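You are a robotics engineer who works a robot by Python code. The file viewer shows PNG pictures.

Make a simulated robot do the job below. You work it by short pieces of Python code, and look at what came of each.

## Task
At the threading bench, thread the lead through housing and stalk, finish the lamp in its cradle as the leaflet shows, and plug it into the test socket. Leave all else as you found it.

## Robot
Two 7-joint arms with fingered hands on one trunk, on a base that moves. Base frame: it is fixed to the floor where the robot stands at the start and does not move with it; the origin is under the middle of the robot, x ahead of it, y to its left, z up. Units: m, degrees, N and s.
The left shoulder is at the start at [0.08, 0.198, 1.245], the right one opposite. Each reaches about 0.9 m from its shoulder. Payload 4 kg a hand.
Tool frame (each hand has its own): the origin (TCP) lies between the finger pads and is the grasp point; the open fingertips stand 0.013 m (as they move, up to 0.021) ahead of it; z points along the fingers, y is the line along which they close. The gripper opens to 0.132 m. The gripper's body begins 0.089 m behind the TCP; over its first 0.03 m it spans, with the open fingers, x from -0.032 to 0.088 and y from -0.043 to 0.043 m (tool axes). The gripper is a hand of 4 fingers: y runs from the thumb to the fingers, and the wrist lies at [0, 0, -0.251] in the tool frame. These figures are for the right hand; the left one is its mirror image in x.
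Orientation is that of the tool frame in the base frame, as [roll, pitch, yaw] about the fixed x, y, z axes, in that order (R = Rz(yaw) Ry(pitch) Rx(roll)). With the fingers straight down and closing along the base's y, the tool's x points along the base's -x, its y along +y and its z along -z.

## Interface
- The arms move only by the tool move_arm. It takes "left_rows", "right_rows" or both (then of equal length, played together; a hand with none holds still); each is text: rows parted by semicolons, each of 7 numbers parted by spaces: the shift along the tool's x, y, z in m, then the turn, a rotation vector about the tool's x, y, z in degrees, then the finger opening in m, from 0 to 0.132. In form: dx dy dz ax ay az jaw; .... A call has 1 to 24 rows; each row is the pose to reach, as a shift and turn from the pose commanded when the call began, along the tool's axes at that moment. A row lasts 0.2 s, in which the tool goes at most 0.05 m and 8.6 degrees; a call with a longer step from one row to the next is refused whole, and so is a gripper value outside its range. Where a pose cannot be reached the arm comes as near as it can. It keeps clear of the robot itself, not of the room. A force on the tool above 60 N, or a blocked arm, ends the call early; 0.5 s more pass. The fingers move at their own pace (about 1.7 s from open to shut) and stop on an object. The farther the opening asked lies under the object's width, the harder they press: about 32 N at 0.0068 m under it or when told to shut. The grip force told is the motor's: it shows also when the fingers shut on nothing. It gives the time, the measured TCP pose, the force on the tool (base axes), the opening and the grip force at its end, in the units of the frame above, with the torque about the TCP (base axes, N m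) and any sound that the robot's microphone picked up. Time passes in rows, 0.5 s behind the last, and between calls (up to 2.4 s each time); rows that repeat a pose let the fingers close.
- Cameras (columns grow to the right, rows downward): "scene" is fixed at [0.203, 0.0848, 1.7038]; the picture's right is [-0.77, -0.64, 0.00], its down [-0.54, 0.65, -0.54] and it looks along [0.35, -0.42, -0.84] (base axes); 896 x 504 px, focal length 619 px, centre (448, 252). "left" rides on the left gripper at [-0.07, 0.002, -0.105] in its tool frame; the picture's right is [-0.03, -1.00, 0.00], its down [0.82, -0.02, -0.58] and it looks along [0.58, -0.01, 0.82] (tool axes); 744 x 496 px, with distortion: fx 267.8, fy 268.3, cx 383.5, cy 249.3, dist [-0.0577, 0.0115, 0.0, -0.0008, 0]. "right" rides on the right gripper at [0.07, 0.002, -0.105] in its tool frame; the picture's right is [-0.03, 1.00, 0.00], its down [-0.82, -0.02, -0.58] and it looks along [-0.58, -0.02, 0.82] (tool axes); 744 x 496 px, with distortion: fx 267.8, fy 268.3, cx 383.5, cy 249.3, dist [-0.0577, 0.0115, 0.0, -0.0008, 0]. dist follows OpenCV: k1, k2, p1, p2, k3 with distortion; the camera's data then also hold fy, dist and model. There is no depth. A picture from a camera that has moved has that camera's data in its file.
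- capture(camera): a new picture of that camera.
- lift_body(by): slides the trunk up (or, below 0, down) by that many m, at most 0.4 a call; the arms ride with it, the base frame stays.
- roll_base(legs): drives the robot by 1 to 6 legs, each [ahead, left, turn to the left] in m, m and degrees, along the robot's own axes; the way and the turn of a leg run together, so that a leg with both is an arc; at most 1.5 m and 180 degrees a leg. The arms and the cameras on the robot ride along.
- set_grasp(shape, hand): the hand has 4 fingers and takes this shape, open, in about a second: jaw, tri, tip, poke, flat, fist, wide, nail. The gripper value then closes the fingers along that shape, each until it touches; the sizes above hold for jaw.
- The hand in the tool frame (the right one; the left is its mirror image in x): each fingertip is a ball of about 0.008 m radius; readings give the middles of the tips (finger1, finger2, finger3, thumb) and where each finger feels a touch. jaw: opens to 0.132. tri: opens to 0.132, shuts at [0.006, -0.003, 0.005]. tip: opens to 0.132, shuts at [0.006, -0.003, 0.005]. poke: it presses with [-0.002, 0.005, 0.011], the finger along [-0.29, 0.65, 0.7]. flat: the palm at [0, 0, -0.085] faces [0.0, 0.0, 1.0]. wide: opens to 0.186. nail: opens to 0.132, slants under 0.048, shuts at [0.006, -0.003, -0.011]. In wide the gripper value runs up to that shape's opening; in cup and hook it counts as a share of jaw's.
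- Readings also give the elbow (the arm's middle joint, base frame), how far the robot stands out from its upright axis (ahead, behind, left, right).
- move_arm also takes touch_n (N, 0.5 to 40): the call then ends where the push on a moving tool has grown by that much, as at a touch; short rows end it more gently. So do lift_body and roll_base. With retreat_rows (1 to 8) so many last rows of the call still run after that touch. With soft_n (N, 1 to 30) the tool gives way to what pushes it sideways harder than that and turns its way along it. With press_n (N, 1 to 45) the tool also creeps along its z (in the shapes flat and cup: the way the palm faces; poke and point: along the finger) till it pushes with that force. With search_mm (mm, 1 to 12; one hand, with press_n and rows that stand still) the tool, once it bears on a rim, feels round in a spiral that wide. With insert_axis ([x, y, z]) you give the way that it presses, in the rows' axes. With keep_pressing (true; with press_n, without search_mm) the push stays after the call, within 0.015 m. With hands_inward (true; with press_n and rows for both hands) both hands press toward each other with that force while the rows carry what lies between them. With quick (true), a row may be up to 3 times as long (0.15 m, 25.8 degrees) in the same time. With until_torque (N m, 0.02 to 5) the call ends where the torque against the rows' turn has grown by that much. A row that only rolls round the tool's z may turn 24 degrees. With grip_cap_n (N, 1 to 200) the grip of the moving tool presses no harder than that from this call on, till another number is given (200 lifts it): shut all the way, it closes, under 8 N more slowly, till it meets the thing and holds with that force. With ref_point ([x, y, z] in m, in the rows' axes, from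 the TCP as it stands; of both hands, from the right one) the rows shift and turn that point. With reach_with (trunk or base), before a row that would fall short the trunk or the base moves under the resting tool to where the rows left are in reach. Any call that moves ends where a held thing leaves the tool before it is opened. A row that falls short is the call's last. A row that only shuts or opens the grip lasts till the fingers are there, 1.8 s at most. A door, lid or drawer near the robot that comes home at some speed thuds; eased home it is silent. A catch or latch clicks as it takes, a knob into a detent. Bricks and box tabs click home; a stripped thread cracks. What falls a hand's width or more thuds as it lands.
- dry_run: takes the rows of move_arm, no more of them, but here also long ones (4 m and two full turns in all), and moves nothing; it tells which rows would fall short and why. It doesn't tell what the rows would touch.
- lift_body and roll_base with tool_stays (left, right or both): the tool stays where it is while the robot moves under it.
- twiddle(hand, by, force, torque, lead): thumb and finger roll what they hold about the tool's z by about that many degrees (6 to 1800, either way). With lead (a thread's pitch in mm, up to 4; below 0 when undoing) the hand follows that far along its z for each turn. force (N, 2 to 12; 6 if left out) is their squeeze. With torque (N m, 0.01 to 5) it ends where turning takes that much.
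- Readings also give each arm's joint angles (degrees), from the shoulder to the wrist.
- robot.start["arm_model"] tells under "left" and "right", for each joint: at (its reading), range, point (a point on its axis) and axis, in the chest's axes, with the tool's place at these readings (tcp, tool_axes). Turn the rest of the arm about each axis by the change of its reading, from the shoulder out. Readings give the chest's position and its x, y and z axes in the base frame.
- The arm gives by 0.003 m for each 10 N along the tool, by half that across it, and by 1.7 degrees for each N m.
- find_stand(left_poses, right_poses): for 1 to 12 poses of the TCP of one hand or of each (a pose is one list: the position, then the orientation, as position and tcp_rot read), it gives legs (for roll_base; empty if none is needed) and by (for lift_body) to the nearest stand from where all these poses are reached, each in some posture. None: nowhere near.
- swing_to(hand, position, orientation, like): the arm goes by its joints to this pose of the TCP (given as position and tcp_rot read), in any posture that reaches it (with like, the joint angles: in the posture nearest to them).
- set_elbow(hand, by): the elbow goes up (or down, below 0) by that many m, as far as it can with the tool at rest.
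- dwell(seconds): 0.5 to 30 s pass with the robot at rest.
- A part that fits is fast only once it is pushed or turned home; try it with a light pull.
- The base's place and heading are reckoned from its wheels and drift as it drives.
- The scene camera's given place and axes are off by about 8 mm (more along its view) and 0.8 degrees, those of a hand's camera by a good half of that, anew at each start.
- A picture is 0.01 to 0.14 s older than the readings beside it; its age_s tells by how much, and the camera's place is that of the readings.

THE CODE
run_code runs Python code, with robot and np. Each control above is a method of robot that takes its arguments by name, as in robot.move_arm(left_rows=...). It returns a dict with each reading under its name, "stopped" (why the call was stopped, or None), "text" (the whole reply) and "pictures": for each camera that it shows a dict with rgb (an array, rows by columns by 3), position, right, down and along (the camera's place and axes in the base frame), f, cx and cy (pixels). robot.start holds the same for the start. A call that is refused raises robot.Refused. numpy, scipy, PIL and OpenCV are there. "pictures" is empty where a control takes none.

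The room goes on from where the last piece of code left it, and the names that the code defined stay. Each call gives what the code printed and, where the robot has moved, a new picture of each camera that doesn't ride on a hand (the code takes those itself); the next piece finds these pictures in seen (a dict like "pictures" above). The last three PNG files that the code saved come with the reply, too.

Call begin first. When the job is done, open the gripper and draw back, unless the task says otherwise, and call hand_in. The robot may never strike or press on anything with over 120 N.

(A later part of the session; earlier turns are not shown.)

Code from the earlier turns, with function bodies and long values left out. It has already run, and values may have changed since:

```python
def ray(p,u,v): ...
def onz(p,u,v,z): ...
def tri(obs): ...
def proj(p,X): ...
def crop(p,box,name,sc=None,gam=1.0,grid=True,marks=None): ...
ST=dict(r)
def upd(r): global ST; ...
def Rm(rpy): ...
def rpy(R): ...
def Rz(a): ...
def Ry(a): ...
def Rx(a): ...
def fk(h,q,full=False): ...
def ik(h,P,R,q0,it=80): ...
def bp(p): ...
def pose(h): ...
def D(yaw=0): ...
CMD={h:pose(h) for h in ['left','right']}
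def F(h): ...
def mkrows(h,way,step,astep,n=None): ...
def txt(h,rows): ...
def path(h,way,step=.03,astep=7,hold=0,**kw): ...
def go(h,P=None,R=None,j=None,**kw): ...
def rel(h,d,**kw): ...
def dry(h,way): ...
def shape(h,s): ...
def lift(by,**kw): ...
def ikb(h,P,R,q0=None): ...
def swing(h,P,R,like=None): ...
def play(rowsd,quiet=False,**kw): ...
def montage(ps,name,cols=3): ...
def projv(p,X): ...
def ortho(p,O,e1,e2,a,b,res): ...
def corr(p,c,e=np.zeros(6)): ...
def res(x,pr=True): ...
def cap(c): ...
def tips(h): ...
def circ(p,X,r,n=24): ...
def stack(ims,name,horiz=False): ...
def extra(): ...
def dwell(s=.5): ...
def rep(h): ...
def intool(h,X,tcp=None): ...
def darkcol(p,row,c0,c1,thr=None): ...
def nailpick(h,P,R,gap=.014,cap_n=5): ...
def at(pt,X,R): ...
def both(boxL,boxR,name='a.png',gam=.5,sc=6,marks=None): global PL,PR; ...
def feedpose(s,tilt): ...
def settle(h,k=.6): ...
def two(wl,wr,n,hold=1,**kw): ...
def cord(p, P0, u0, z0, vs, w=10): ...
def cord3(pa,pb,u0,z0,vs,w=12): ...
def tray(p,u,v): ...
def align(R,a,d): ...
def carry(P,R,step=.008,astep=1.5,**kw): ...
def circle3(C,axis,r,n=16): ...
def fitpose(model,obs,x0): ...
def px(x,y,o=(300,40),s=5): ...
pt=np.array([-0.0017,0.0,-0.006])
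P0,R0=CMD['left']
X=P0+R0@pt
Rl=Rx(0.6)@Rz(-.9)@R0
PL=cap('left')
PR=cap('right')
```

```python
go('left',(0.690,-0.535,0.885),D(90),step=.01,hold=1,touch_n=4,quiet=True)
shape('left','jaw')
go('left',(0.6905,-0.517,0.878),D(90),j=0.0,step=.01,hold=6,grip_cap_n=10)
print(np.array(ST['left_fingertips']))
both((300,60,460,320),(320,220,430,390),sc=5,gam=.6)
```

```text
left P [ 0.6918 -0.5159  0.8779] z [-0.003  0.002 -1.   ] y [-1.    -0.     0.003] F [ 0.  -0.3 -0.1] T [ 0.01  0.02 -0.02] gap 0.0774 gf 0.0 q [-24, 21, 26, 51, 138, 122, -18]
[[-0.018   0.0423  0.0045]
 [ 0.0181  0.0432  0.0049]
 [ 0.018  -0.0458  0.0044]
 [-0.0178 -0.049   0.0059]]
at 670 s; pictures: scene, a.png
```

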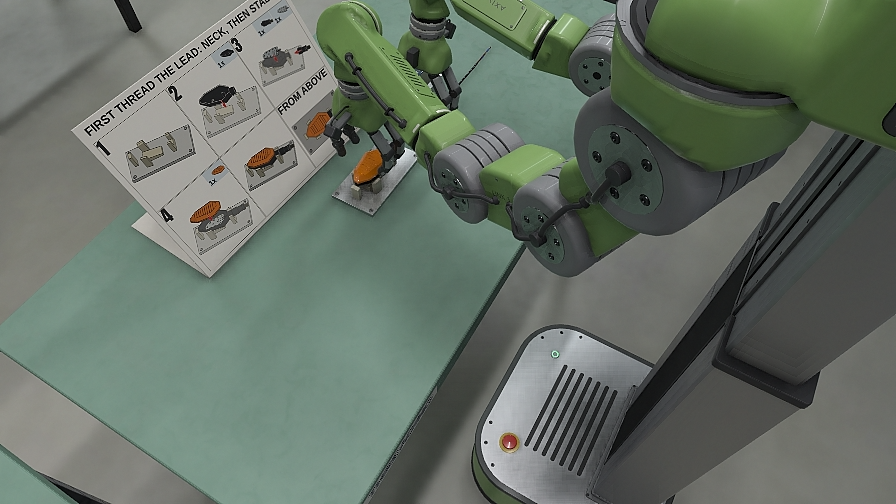

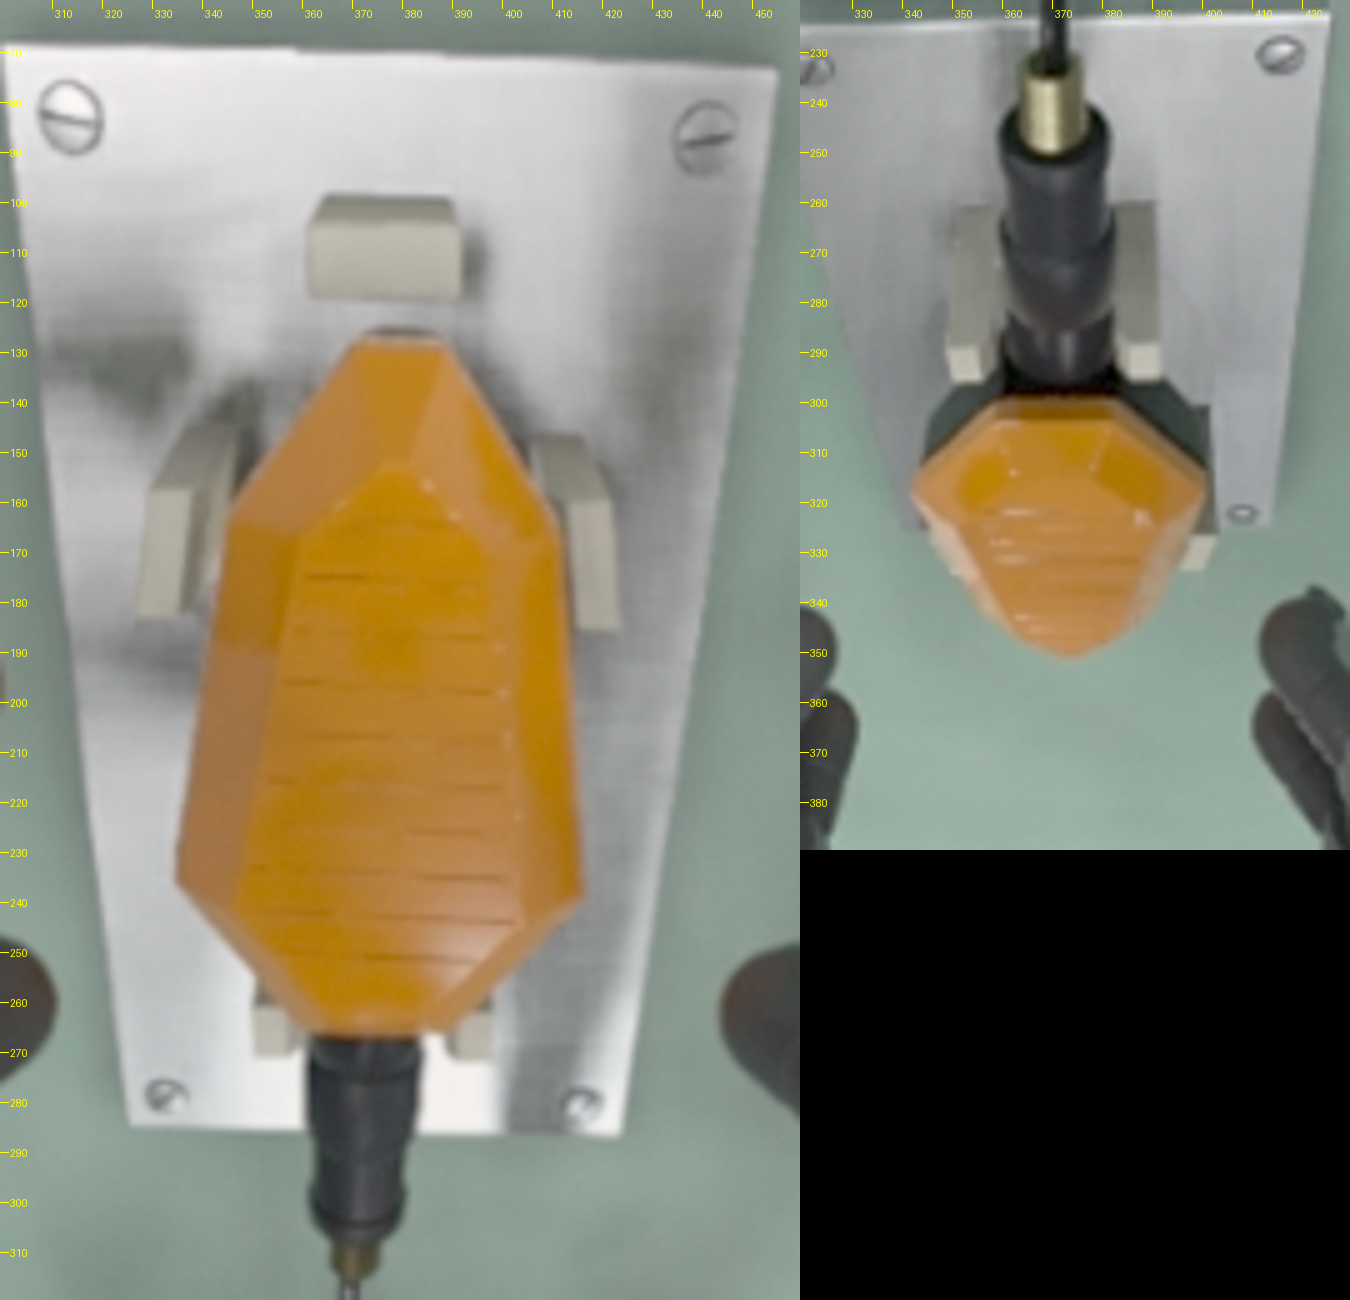

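```python
go('left',j=0.0,hold=8,grip_cap_n=15)
dwell(1);rep('left');print(np.array(ST['left_fingertips']))
rel('left',(0.0005,0,-0.022),step=.001,hold=2,touch_n=3)
extra()
both((300,60,460,320),(320,220,430,390),sc=5,gam=.6)
```

```text
left P [ 0.6918 -0.5159  0.8779] z [-0.003  0.002 -1.   ] y [-1.    -0.     0.003] F [ 0.7 -0.8 -0.5] T [-0.01  0.   -0.01] gap 0.0001 gf 14.8 q [-24, 21, 26, 51, 138, 122, -18]
left P [ 0.6918 -0.5159  0.8779] z [-0.003  0.002 -1.   ] y [-1.    -0.     0.003] F [-0.4 -0.5 -0.3] T [0.02 0.04 0.03] gap 0.0001 gf 14.9 q [-24, 21, 26, 51, 138, 122, -18]
[[-0.0173  0.0059  0.0058]
 [ 0.0182  0.0045  0.0057]
 [ 0.0183 -0.0058  0.0049]
 [-0.0189 -0.0038  0.0047]]
STOPPED stopped in row 15 (left hand): the force on the tool changed by as much as was asked; the commanded pose now lies on the row's line, as far along as the tool got
left P [ 0.693  -0.5158  0.8663] z [-0.005  0.002 -1.   ] y [-1.    -0.     0.005] F [ 0.   0.2 -0.1] T [-0.01  0.03 -0.04] gap 0.0001 gf 14.7 q [-24, 22, 24, 50, 139, 119, -16]
  > heard: snap
  > stopped in row 15 (left hand): the force on the tool changed by as much as was asked; the commanded pose now lies on the row's line, as far along as the tool got
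  > heard: snap
  > stopped in row 15 (left hand): the force on the tool changed by as much as was asked; the commanded pose now lies on the row's line, as far along as the tool got
at 679 s; pictures: scene, a.png
```

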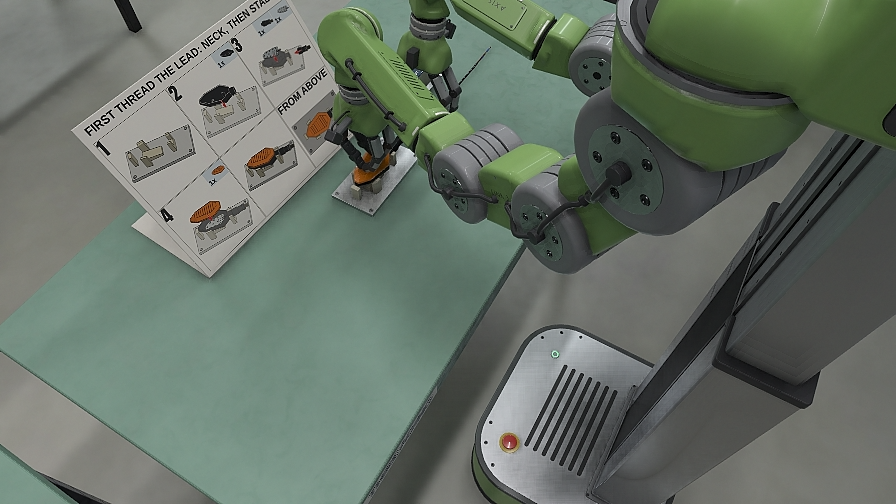

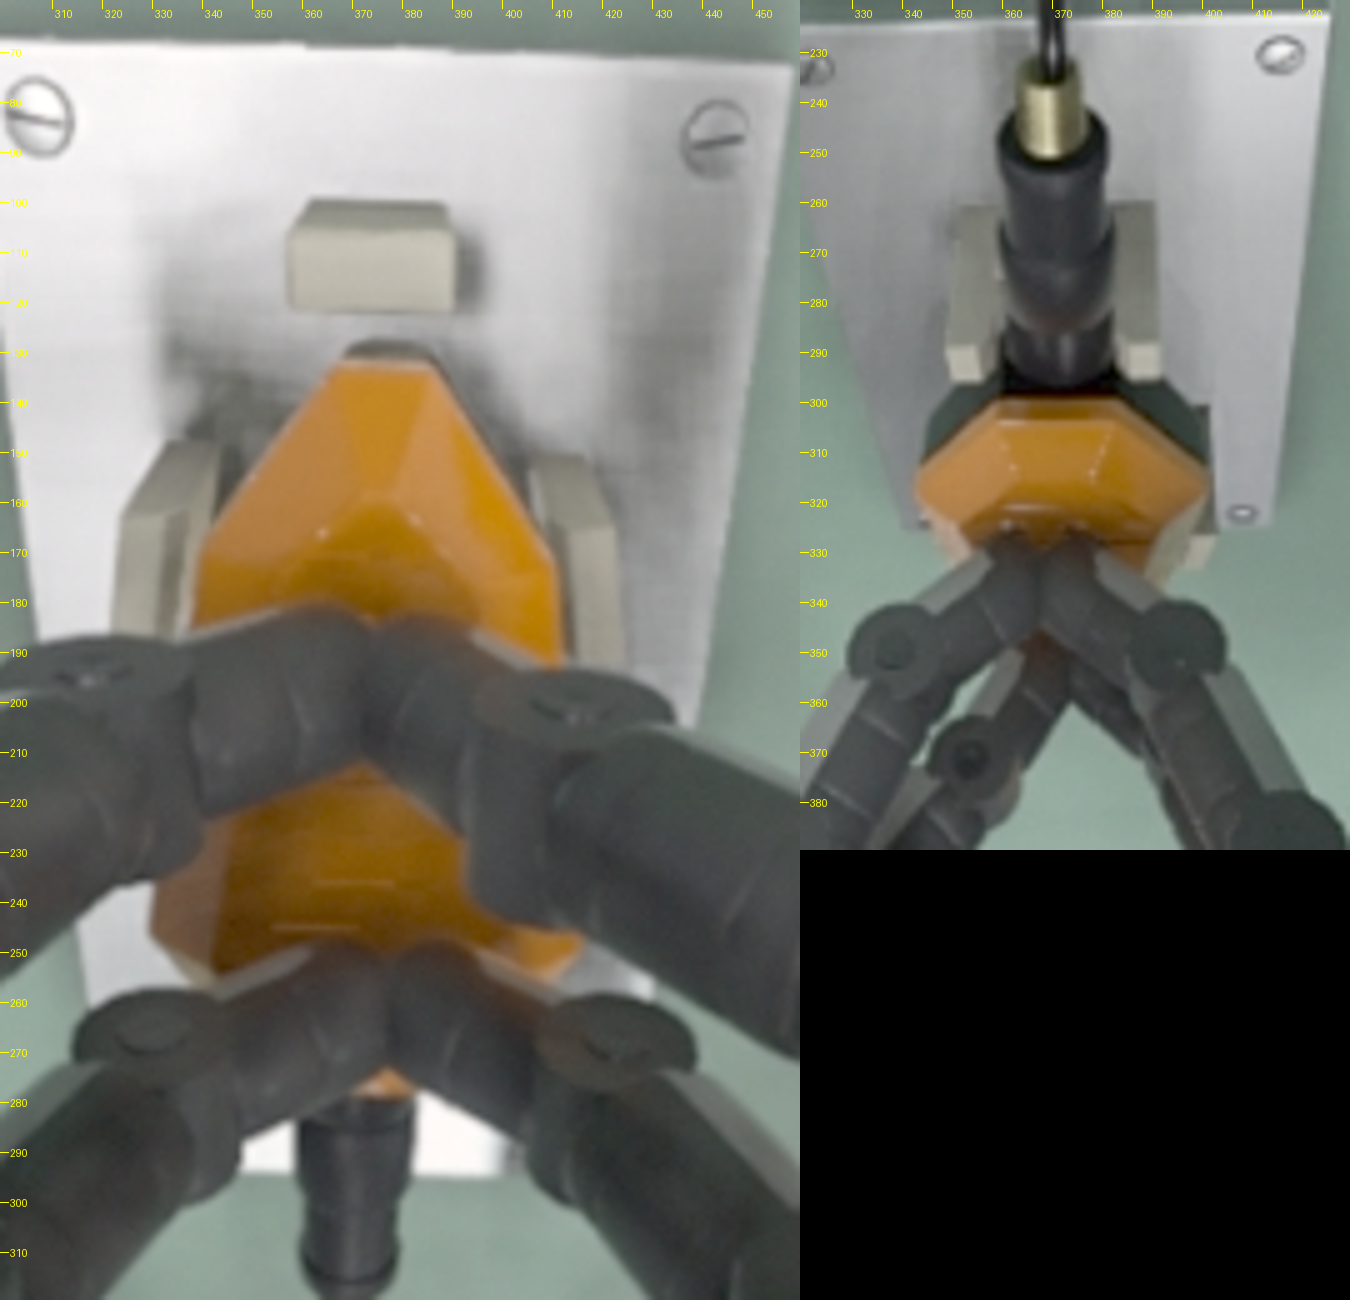

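```python
go('left',hold=12,press_n=8);extra()
A1=cap('right')
print(ST['text'])
```

```text
left P [ 0.6928 -0.5161  0.8658] z [ 0.     0.003 -1.   ] y [-1.     0.002 -0.   ] F [-0.3  0.4  7.9] T [0.12 0.05 0.03] gap 0.0001 gf 14.6 q [-24, 22, 24, 50, 140, 119, -16]
clock: 683.9
left_position: [0.7719, -0.388, 0.8658]
left_tcp_rot: [-180.0, 0.2, -80.1]
left_wrist_force: [-0.4, 0.3, 7.9]
left_mean force: [-0.89, -0.08, 7.54]
left_torque: [0.11, 0.07, 0.03]
left_finger_gap: 0.0001
left_finger_force: 14.6
left_shape: jaw
left_fingertips: [[-0.0185, 0.0065, 0.0055], [0.0182, 0.0045, 0.0057], [0.0183, -0.0058, 0.0049], [-0.0189, -0.0038, 0.0047]]
left_joint angles: [-24.2, 22.4, 24.0, 50.0, 139.5, 118.9, -16.1]
left_elbow: [0.4696, -0.3133, 1.1214]
right_position: [0.7772, -0.5324, 0.8756]
right_tcp_rot: [-179.8, 11.9, -80.0]
right_wrist_force: [0.4, -0.5, 0.9]
right_mean force: [0.0, -0.04, 0.0]
right_torque: [0.01, 0.01, 0.01]
right_finger_gap: 0.0798
right_finger_force: 0.1
right_shape: jaw
right_fingertips: [[0.0182, 0.0467, 0.0055], [-0.0177, 0.0478, 0.0049], [-0.0192, -0.0474, 0.0048], [0.0177, -0.0481, 0.0063]]
right_joint angles: [1.4, 5.3, 32.6, 65.2, 145.9, 128.8, -44.9]
right_elbow: [0.4825, -0.6273, 1.0856]
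left joints allow a turn about the tool's z of: [160.0, -190.0]
trunk travel left (down, up): [-0.775, 0.065]
robot x, y, heading: [0.2262, -0.4705, 9.9]
stands out: [0.609, 0.275, 0.287, 0.277]
chest position: [0.225, -0.4711, 1.3662]
chest axes: [[0.9847, 0.1743, -0.0017], [-0.1743, 0.9847, 0.0007], [0.0018, -0.0004, 1.0]]
stops so far: 1
at 684 s; pictures: scene
```

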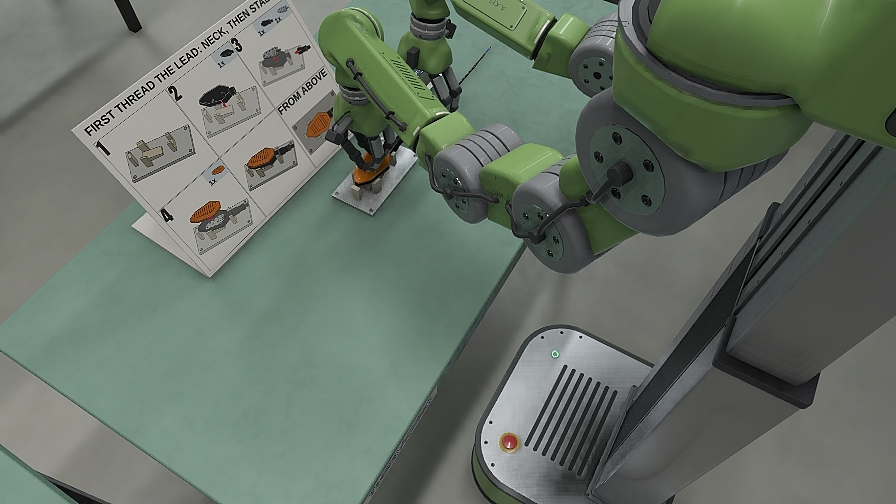

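```python
go('left',hold=10,press_n=14);extra()
rel('left',(0,0,.016),step=.002,hold=2);extra();settle('left',1)
go('left',(0.692,-0.545,0.872),D(90),step=.01,hold=1)
rel('left',(0,0,-0.012),step=.0008,hold=2,touch_n=3);extra()
both((300,20,460,320),(320,220,430,390),sc=4,gam=.6)
```

```text
left P [ 0.6931 -0.5168  0.8665] z [ 0.     0.005 -1.   ] y [-1. -0. -0.] F [-3.1  1.6 13.6] T [0.22 0.06 0.05] gap 0.0001 gf 15.1 q [-24, 23, 24, 50, 140, 118, -16]
OFF left [-0.0032  0.0013 -0.0063]
left P [ 0.6899 -0.5155  0.8762] z [-0.003  0.002 -1.   ] y [-1.    -0.     0.003] F [-0.4  0.2 -0.5] T [-0.03 -0.01  0.02] gap 0.0001 gf 14.9 q [-24, 22, 26, 51, 138, 121, -18]
left P [ 0.6936 -0.5461  0.8707] z [ 0.005  0.002 -1.   ] y [-1.     0.    -0.005] F [-0.1 -0.4 -0.6] T [-0.   -0.02 -0.03] gap 0.0001 gf 15.2 q [-27, 26, 22, 48, 140, 118, -13]
STOPPED stopped in row 9 (left hand): the force on the tool changed by as much as was asked; the commanded pose now lies on the row's line, as far along as the tool got
left P [ 0.6927 -0.5466  0.8673] z [ 0.005  0.002 -1.   ] y [-1.     0.    -0.005] F [-0.9  0.6  1.1] T [ 0.02  0.01 -0.02] gap 0.0001 gf 14.6 q [-27, 26, 21, 48, 141, 116, -12]
  > stopped in row 9 (left hand): the force on the tool changed by as much as was asked; the commanded pose now lies on the row's line, as far along as the tool got
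  > stopped in row 9 (left hand): the force on the tool changed by as much as was asked; the commanded pose now lies on the row's line, as far along as the tool got
at 692 s; pictures: scene, a.png
```

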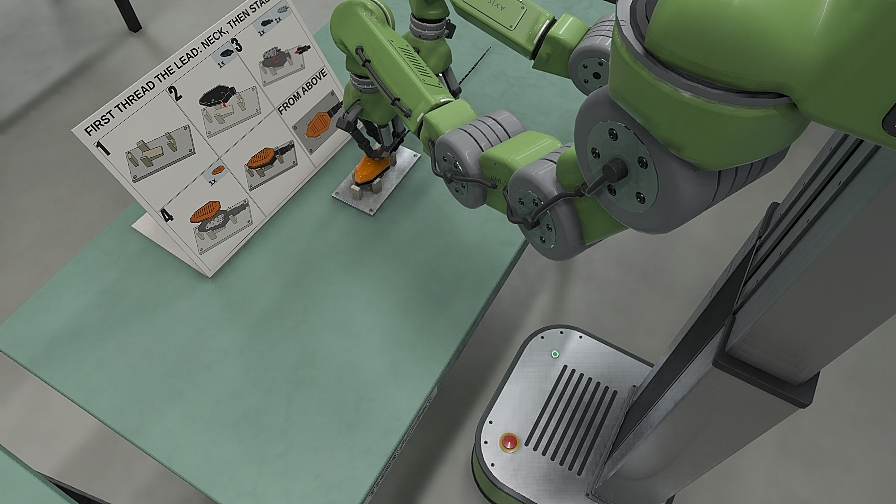

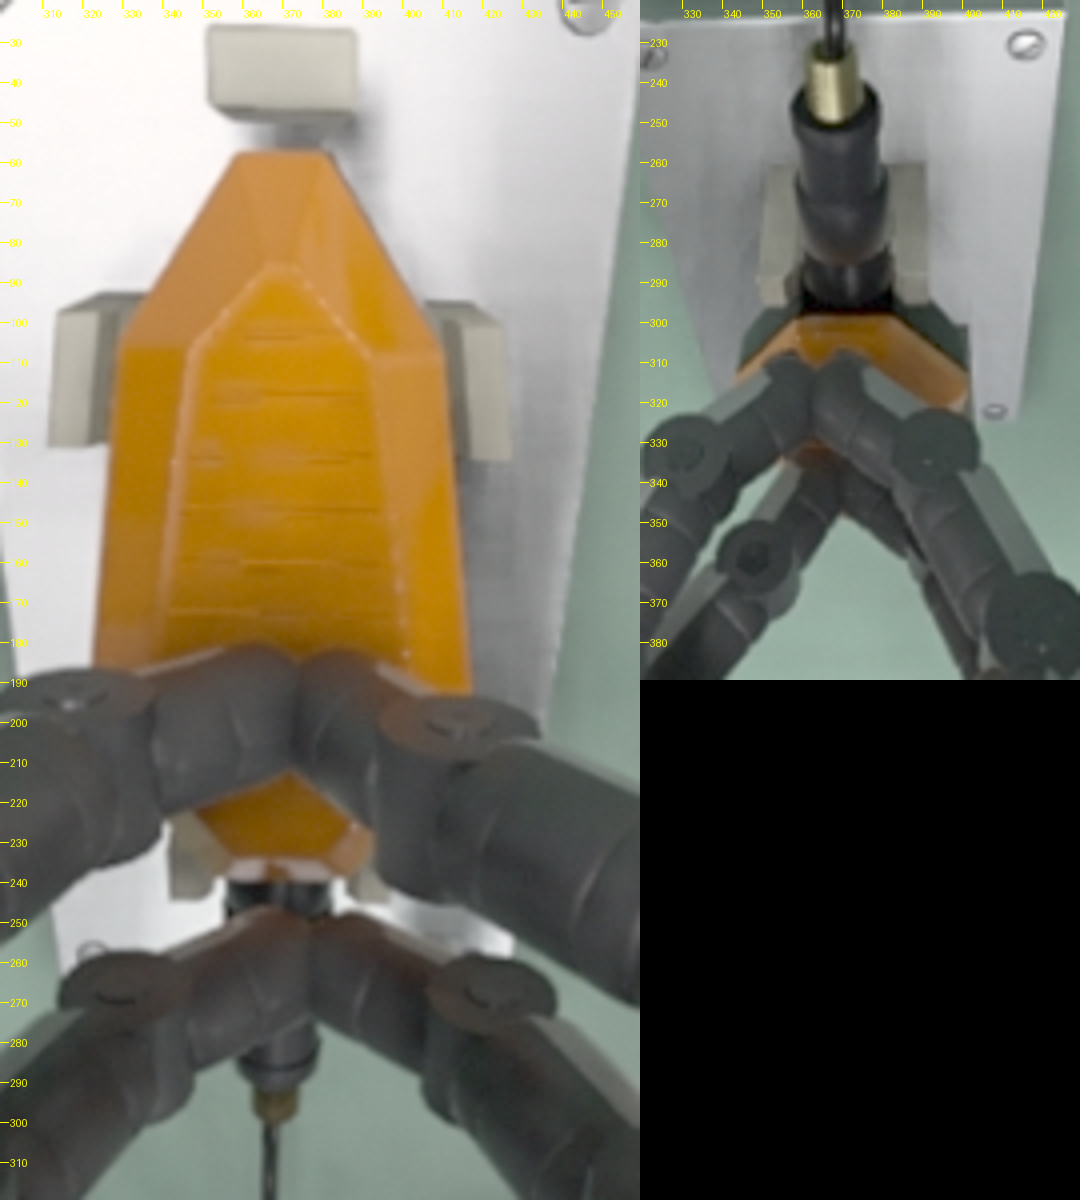

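```python
rel('left',(0,0,.004),step=.002,hold=1,quiet=True)
rel('left',(-.003,-.003,0),step=.002,hold=1,quiet=True)
rel('left',(0,0,-0.008),step=.0008,hold=2,touch_n=3);extra()
go('left',hold=10,press_n=10);extra()
A1=cap('right')
rel('left',(0,0,.016),step=.002,hold=2);extra();settle('left',1)
go('left',(0.690,-0.5375,0.885),D(90),step=.01,hold=1,j=.06)
both((300,20,460,320),(320,220,430,390),sc=4,gam=.6)
```

```text
STOPPED stopped in row 8 (left hand): the force on the tool changed by as much as was asked; the commanded pose now lies on the row's line, as far along as the tool got
left P [ 0.6907 -0.5497  0.8675] z [ 0.005  0.    -1.   ] y [-1.    -0.    -0.005] F [ 0.  -0.4  0.6] T [-0.    0.03  0.01] gap 0.0001 gf 15.2 q [-28, 26, 22, 48, 141, 117, -12]
  > stopped in row 8 (left hand): the force on the tool changed by as much as was asked; the commanded pose now lies on the row's line, as far along as the tool got
  > stopped in row 8 (left hand): the force on the tool changed by as much as was asked; the commanded pose now lies on the row's line, as far along as the tool got
left P [ 0.6927 -0.5492  0.8662] z [ 0.009  0.002 -1.   ] y [-1.     0.    -0.009] F [-1.   1.5  9.7] T [ 0.19  0.03 -0.03] gap 0.0001 gf 15.0 q [-28, 26, 21, 48, 141, 116, -11]
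OFF left [-0.002   0.0008 -0.0047]
left P [ 0.6907 -0.5485  0.8775] z [ 0.005  0.    -1.   ] y [-1.    -0.    -0.005] F [ 0.1  0.4 -0.9] T [ 0.03 -0.02 -0.02] gap 0.0001 gf 15.0 q [-28, 25, 23, 49, 139, 119, -13]
left P [ 0.6895 -0.5365  0.8861] z [-0.002 -0.003 -1.   ] y [-1.     0.     0.002] F [-0.3 -1.2 -0.7] T [ 0.02 -0.01  0.  ] gap 0.0595 gf 0.0 q [-26, 23, 26, 50, 138, 122, -16]
at 702 s; pictures: scene, a.png
```

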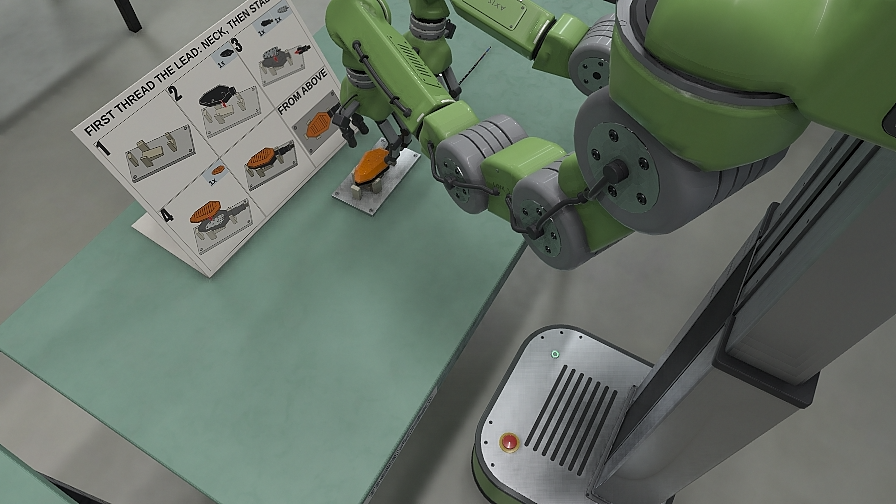

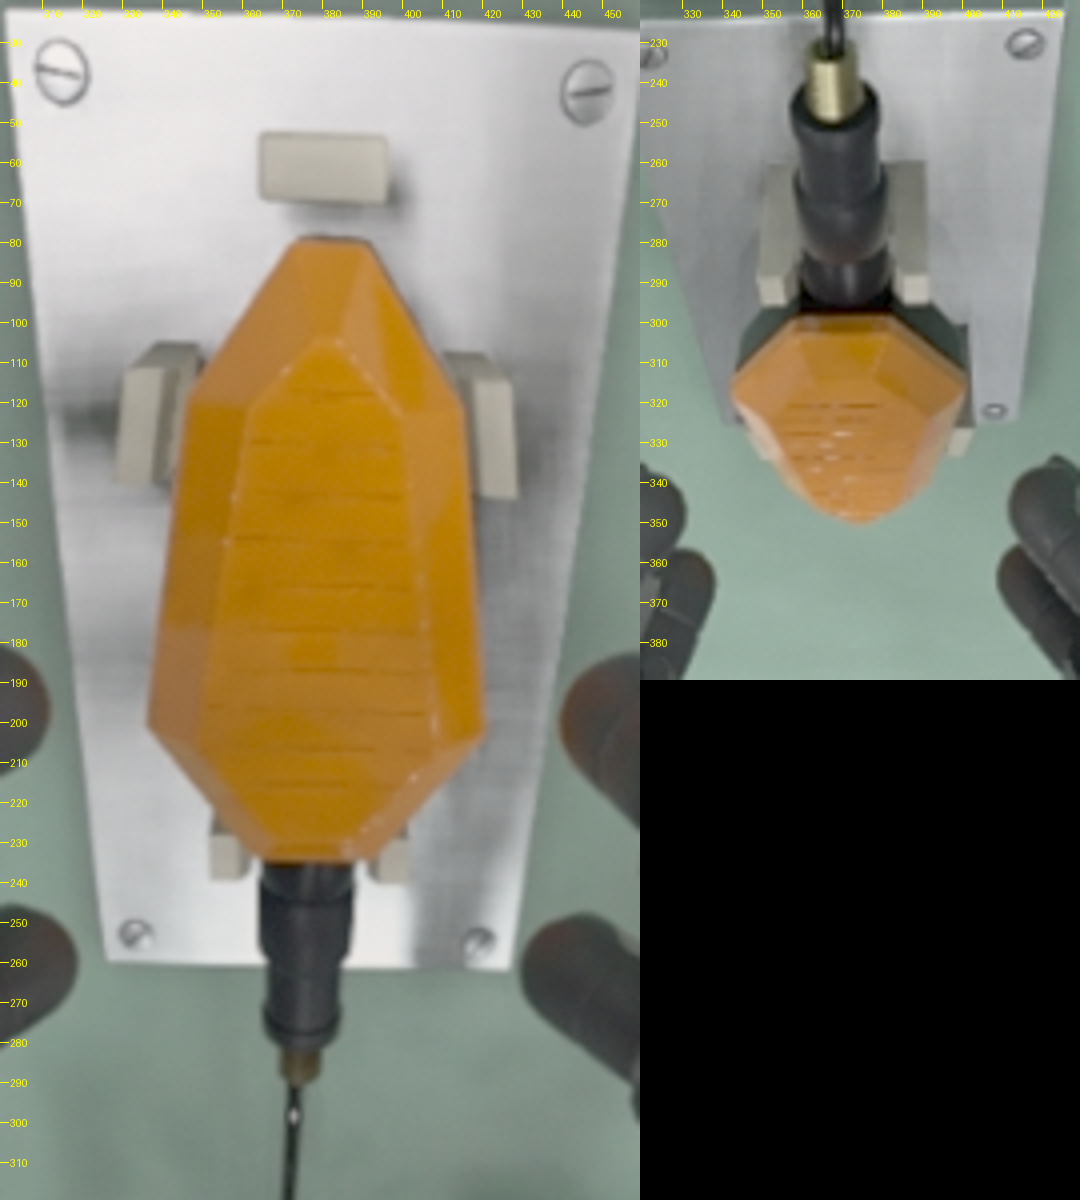

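```python
shape('left','nail')
go('left',(0.6908,-0.5378,0.860),Rz(-.7)@D(90),j=.064,step=.01,hold=5,quiet=True)
go('left',(0.6908,-0.5378,0.8400),step=.003,hold=2,touch_n=3);extra()
both((290,20,470,320),(320,220,430,390),sc=4,gam=.6)
```

```text
left P [ 0.6905 -0.5391  0.8411] z [-0.004 -0.002 -1.   ] y [-1.     0.019  0.003] F [ 0.5  0.4 -0.2] T [-0.01  0.01 -0.01] gap 0.0634 gf 0.0 q [-26, 27, 18, 47, 144, 112, -11]
at 707 s; pictures: scene, a.png
```

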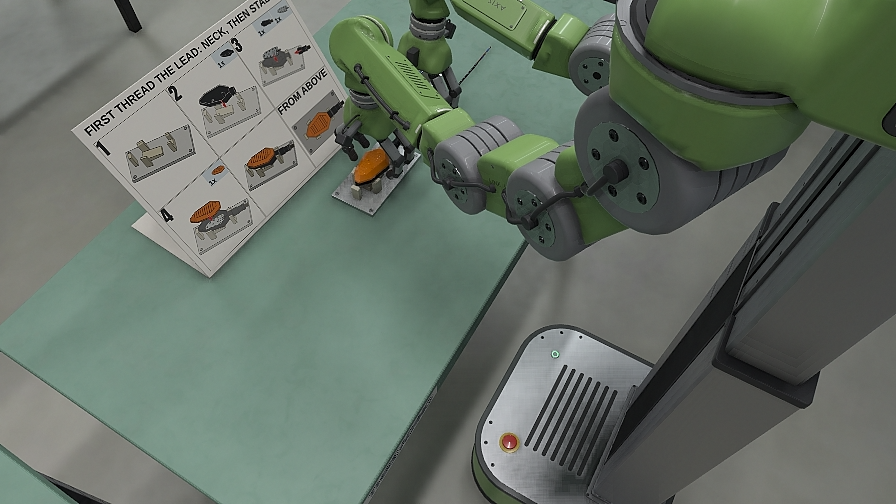

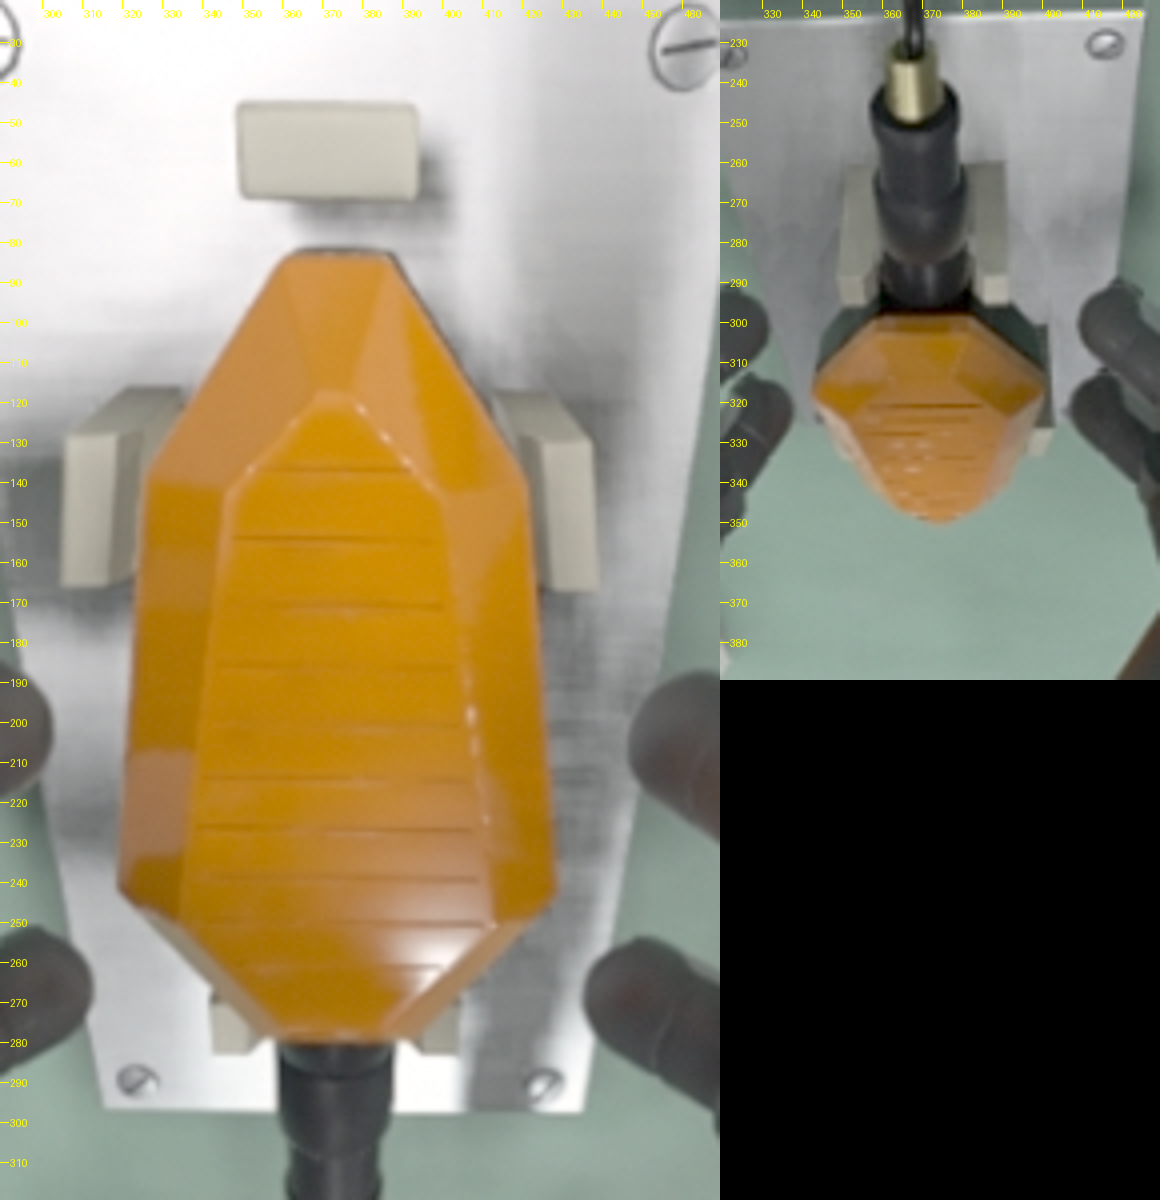

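```python
rel('left',(0,0,-0.002),step=.001,hold=1,touch_n=3,quiet=True)
A0=cap('right')
go('left',j=0.0,hold=10,grip_cap_n=4);extra()
dwell(1.5);rep('left');extra()
A1=cap('right')
stack([crop(a,(335,220,415,360),None,sc=6,gam=.45) for a in (A0,A1)],'a.png',True)
```

```text
left P [ 0.6902 -0.5389  0.8385] z [-0.004 -0.002 -1.   ] y [-1.     0.017  0.003] F [0.5 0.  1.2] T [ 0.    0.02 -0.03] gap 0.0334 gf 3.4 q [-26, 27, 18, 46, 144, 111, -11]
  > left_touch: [[-0.018, 0.0229, -0.0085], [0.0136, 0.0164, -0.0039], [0.0147, -0.0162, -0.0047], [-0.0169, -0.0226, -0.0071]]
  > left_touch: [[-0.018, 0.0229, -0.0085], [0.0136, 0.0164, -0.0039], [0.0147, -0.0162, -0.0047], [-0.0169, -0.0226, -0.0071]]
left P [ 0.6902 -0.5389  0.8385] z [-0.004 -0.002 -1.   ] y [-1.     0.017  0.003] F [0.1 0.9 0.6] T [ 0.03  0.01 -0.02] gap 0.0334 gf 2.9 q [-26, 27, 18, 46, 144, 111, -11]
  > left_touch: [[-0.0183, 0.0229, -0.008], [0.0136, 0.0163, -0.0038], [0.0143, -0.0163, -0.0045], [-0.0166, -0.023, -0.0066]]
at 712 s; pictures: scene, a.png
```

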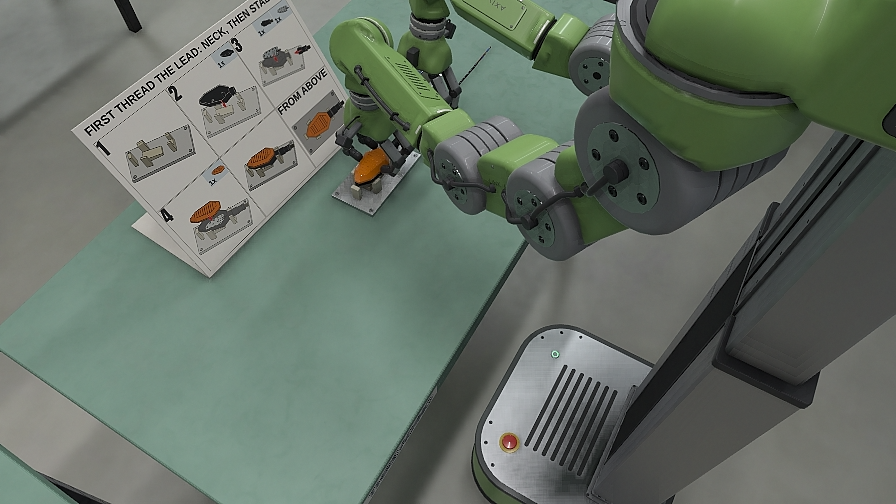

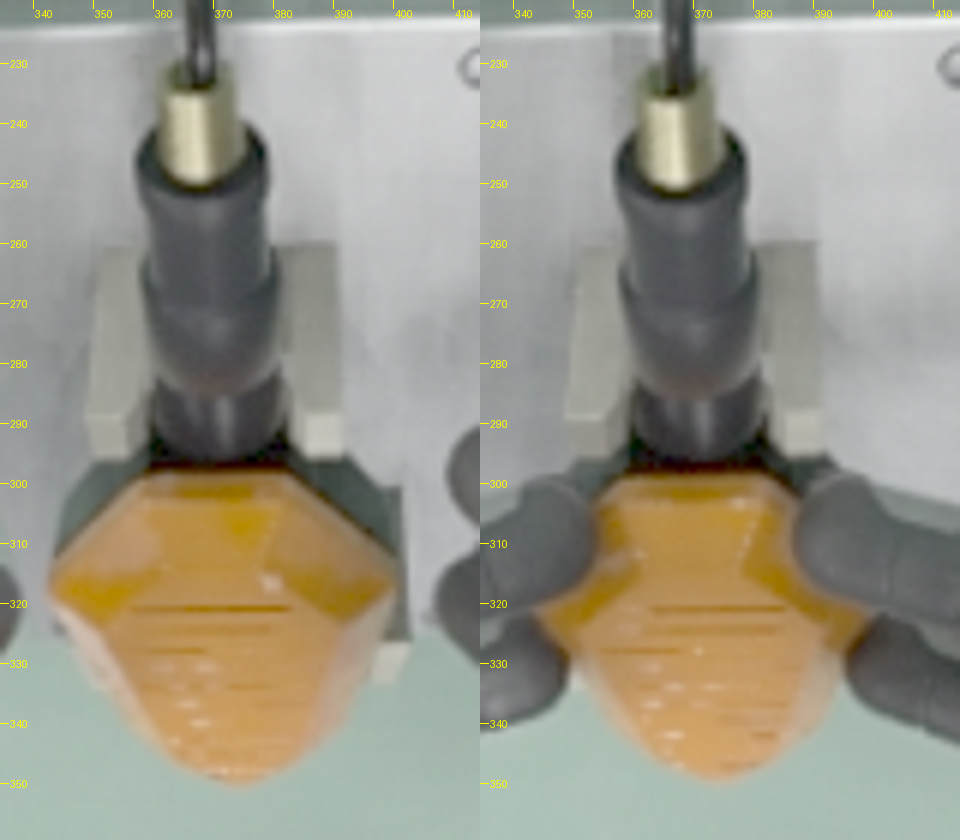

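```python
rel('left',(0,0,0.004),step=.0007,hold=3,touch_n=4);extra()
A2=cap('right');PL=cap('left')
stack([crop(a,(335,220,415,360),None,sc=6,gam=.45) for a in (A1,A2)]+[crop(PL,(290,20,470,320),None,sc=3,gam=.6)],'a.png',True)
```

```text
left P [ 0.6914 -0.5385  0.8425] z [-0.005 -0.002 -1.   ] y [-1.     0.019  0.005] F [ 0.1 -0.1 -0.8] T [-0.02 -0.02  0.  ] gap 0.0331 gf 2.9 q [-26, 26, 18, 47, 144, 112, -11]
  > left_touch: [[-0.0178, 0.023, -0.0078], [0.0136, 0.0169, -0.004], [0.0131, -0.0156, -0.0046], [-0.0167, -0.0227, -0.0075]]
  > left_touch: [[-0.0178, 0.023, -0.0078], [0.0136, 0.0169, -0.004], [0.0131, -0.0156, -0.0046], [-0.0167, -0.0227, -0.0075]]
at 714 s; pictures: scene, a.png
```

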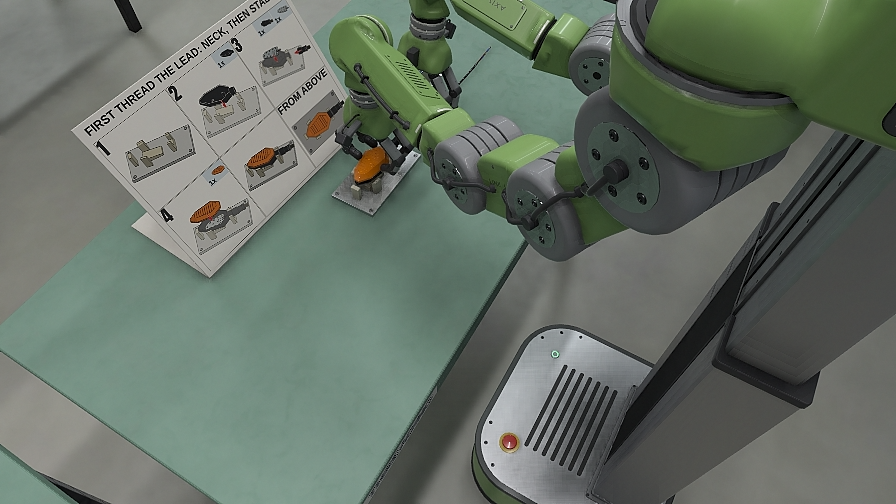

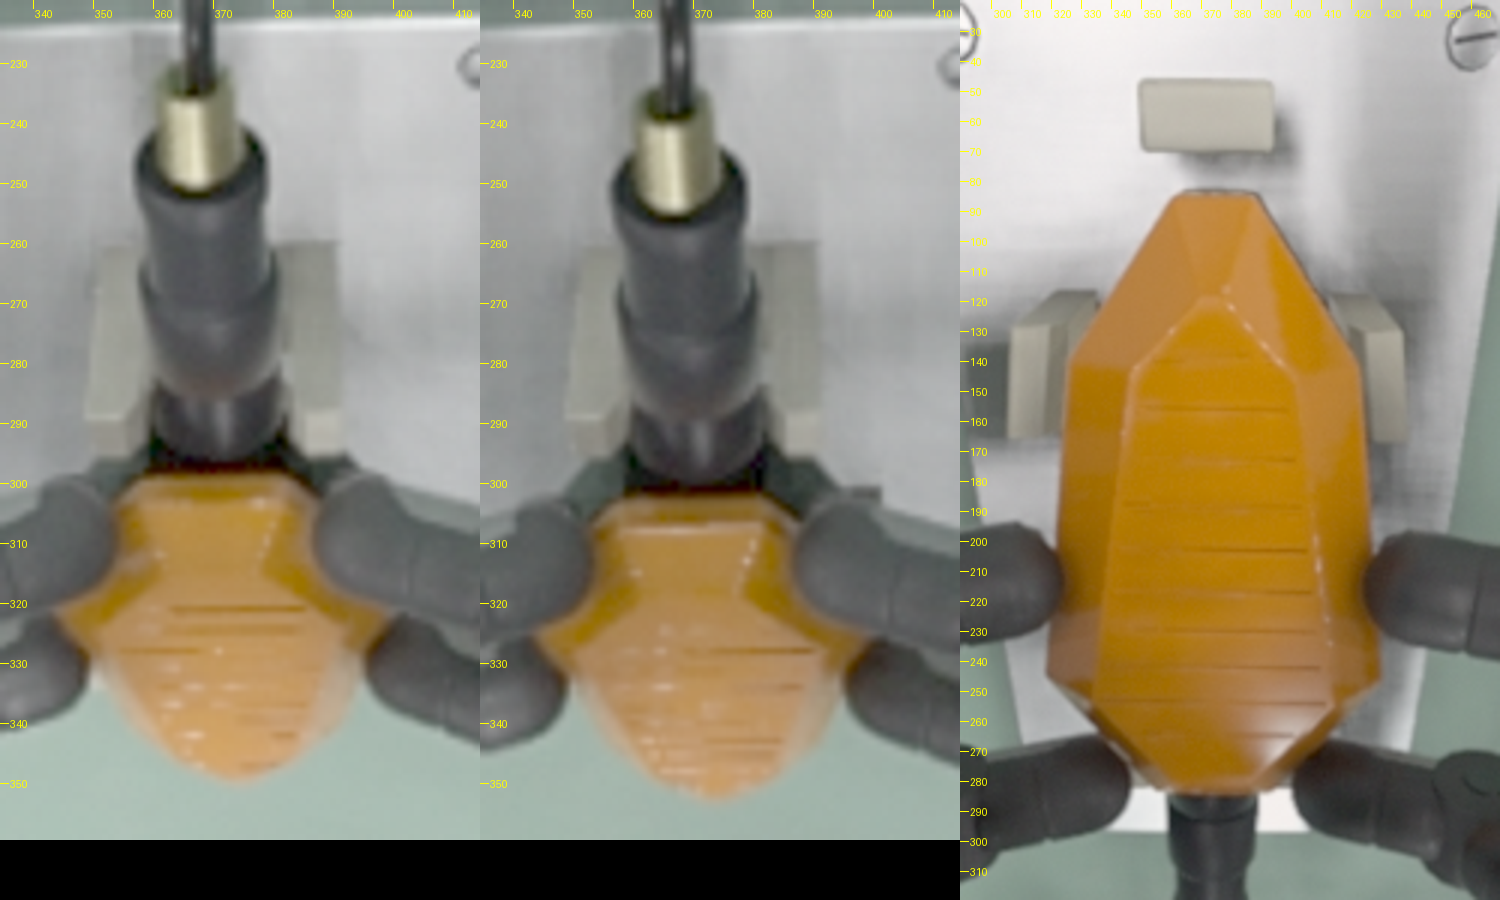

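```python
rel('left',(0,0,-0.0037),step=.0005,hold=2,touch_n=2.5);extra()
for j in (.020,.028,.034,.042,.050,.060):
    go('left',j=j,hold=1,quiet=True);extra()
rel('left',(0,0,.045),step=.006,hold=1,touch_n=3);extra()
both((300,20,460,320),(320,220,430,390),sc=4,gam=.6)
```

```text
left P [ 0.6906 -0.5378  0.8384] z [-0.004 -0.002 -1.   ] y [-1.     0.017  0.003] F [-0.3 -0.   0.9] T [-0.01 -0.01  0.01] gap 0.0331 gf 3.2 q [-26, 27, 18, 46, 144, 111, -11]
  > left_touch: [[-0.0183, 0.0234, -0.007], [0.0144, 0.0153, -0.0037], [0.0141, -0.0161, -0.0044], [-0.0173, -0.0231, -0.0075]]
  > left_touch: [[-0.0183, 0.0234, -0.007], [0.0144, 0.0153, -0.0037], [0.0141, -0.0161, -0.0044], [-0.0173, -0.0231, -0.0075]]
  > left_touch: [[-0.0177, 0.0235, -0.0069], [0.0145, 0.0161, -0.0038], [0.0136, -0.0165, -0.0046], [-0.0173, -0.0233, -0.0068]]
  > left_touch: [[-0.0182, 0.0229, -0.0075], [0.0133, 0.016, -0.0033], [0.0142, -0.0155, -0.0055], [-0.017, -0.0234, -0.0063]]
  > left_touch: [[-0.017, 0.0232, -0.0064], -, -, [-0.0175, -0.023, -0.008]]
left P [ 0.6903 -0.5375  0.8849] z [-0.004 -0.003 -1.   ] y [-1.     0.019  0.003] F [ 0.7 -0.1 -0.6] T [ 0.01 -0.01  0.  ] gap 0.06 gf 0.1 q [-26, 24, 25, 50, 138, 122, -17]
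at 723 s; pictures: scene, a.png
```

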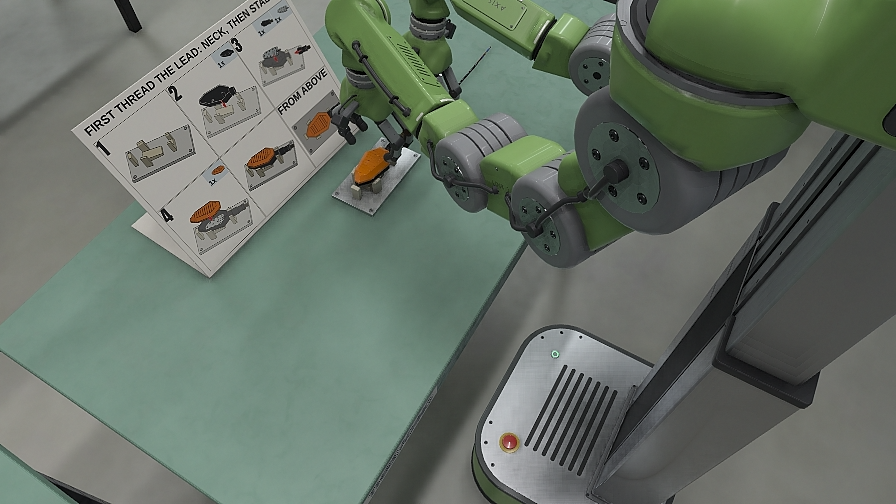

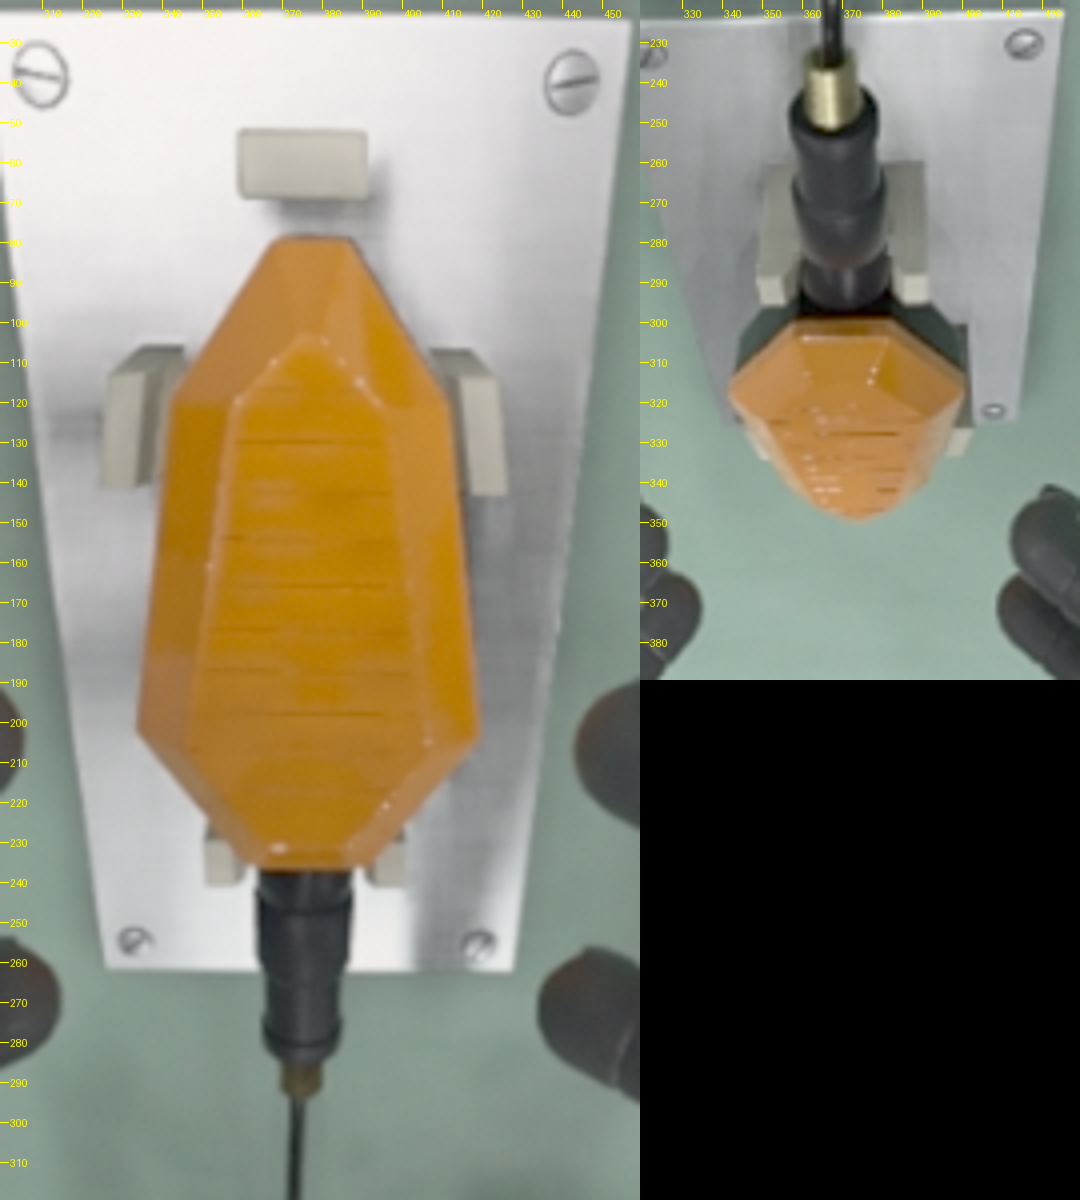

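```python
go('left',(0.68,-0.50,0.96),D(90),step=.02,quiet=True)
path('right',[((0.675,-0.68,0.93),D(90),.1),((0.7638,-0.80,0.90),D(90),.1)],step=.02,hold=2,touch_n=5)
PR=cap('right');PS1=PR
crop(PR,(0,0,744,496),'r.png',sc=2,gam=.7,marks=[(0.7638,-0.7714,0.8477)])
u,v=proj(PR,(0.7638,-0.7714,0.8477))
crop(PR,(u-70,v-60,u+70,v+50),'a.png',sc=9,gam=.7)
```

```text
right P [ 0.7636 -0.7999  0.9003] z [ 0.003 -0.    -1.   ] y [-1.     0.002 -0.003] F [ 0.4 -0.5 -0.6] T [-0.02  0.02 -0.02] gap 0.0994 gf 0.0 q [10, 31, 23, 44, 139, 120, -51]
at 734 s; pictures: scene, r.png, a.png
```

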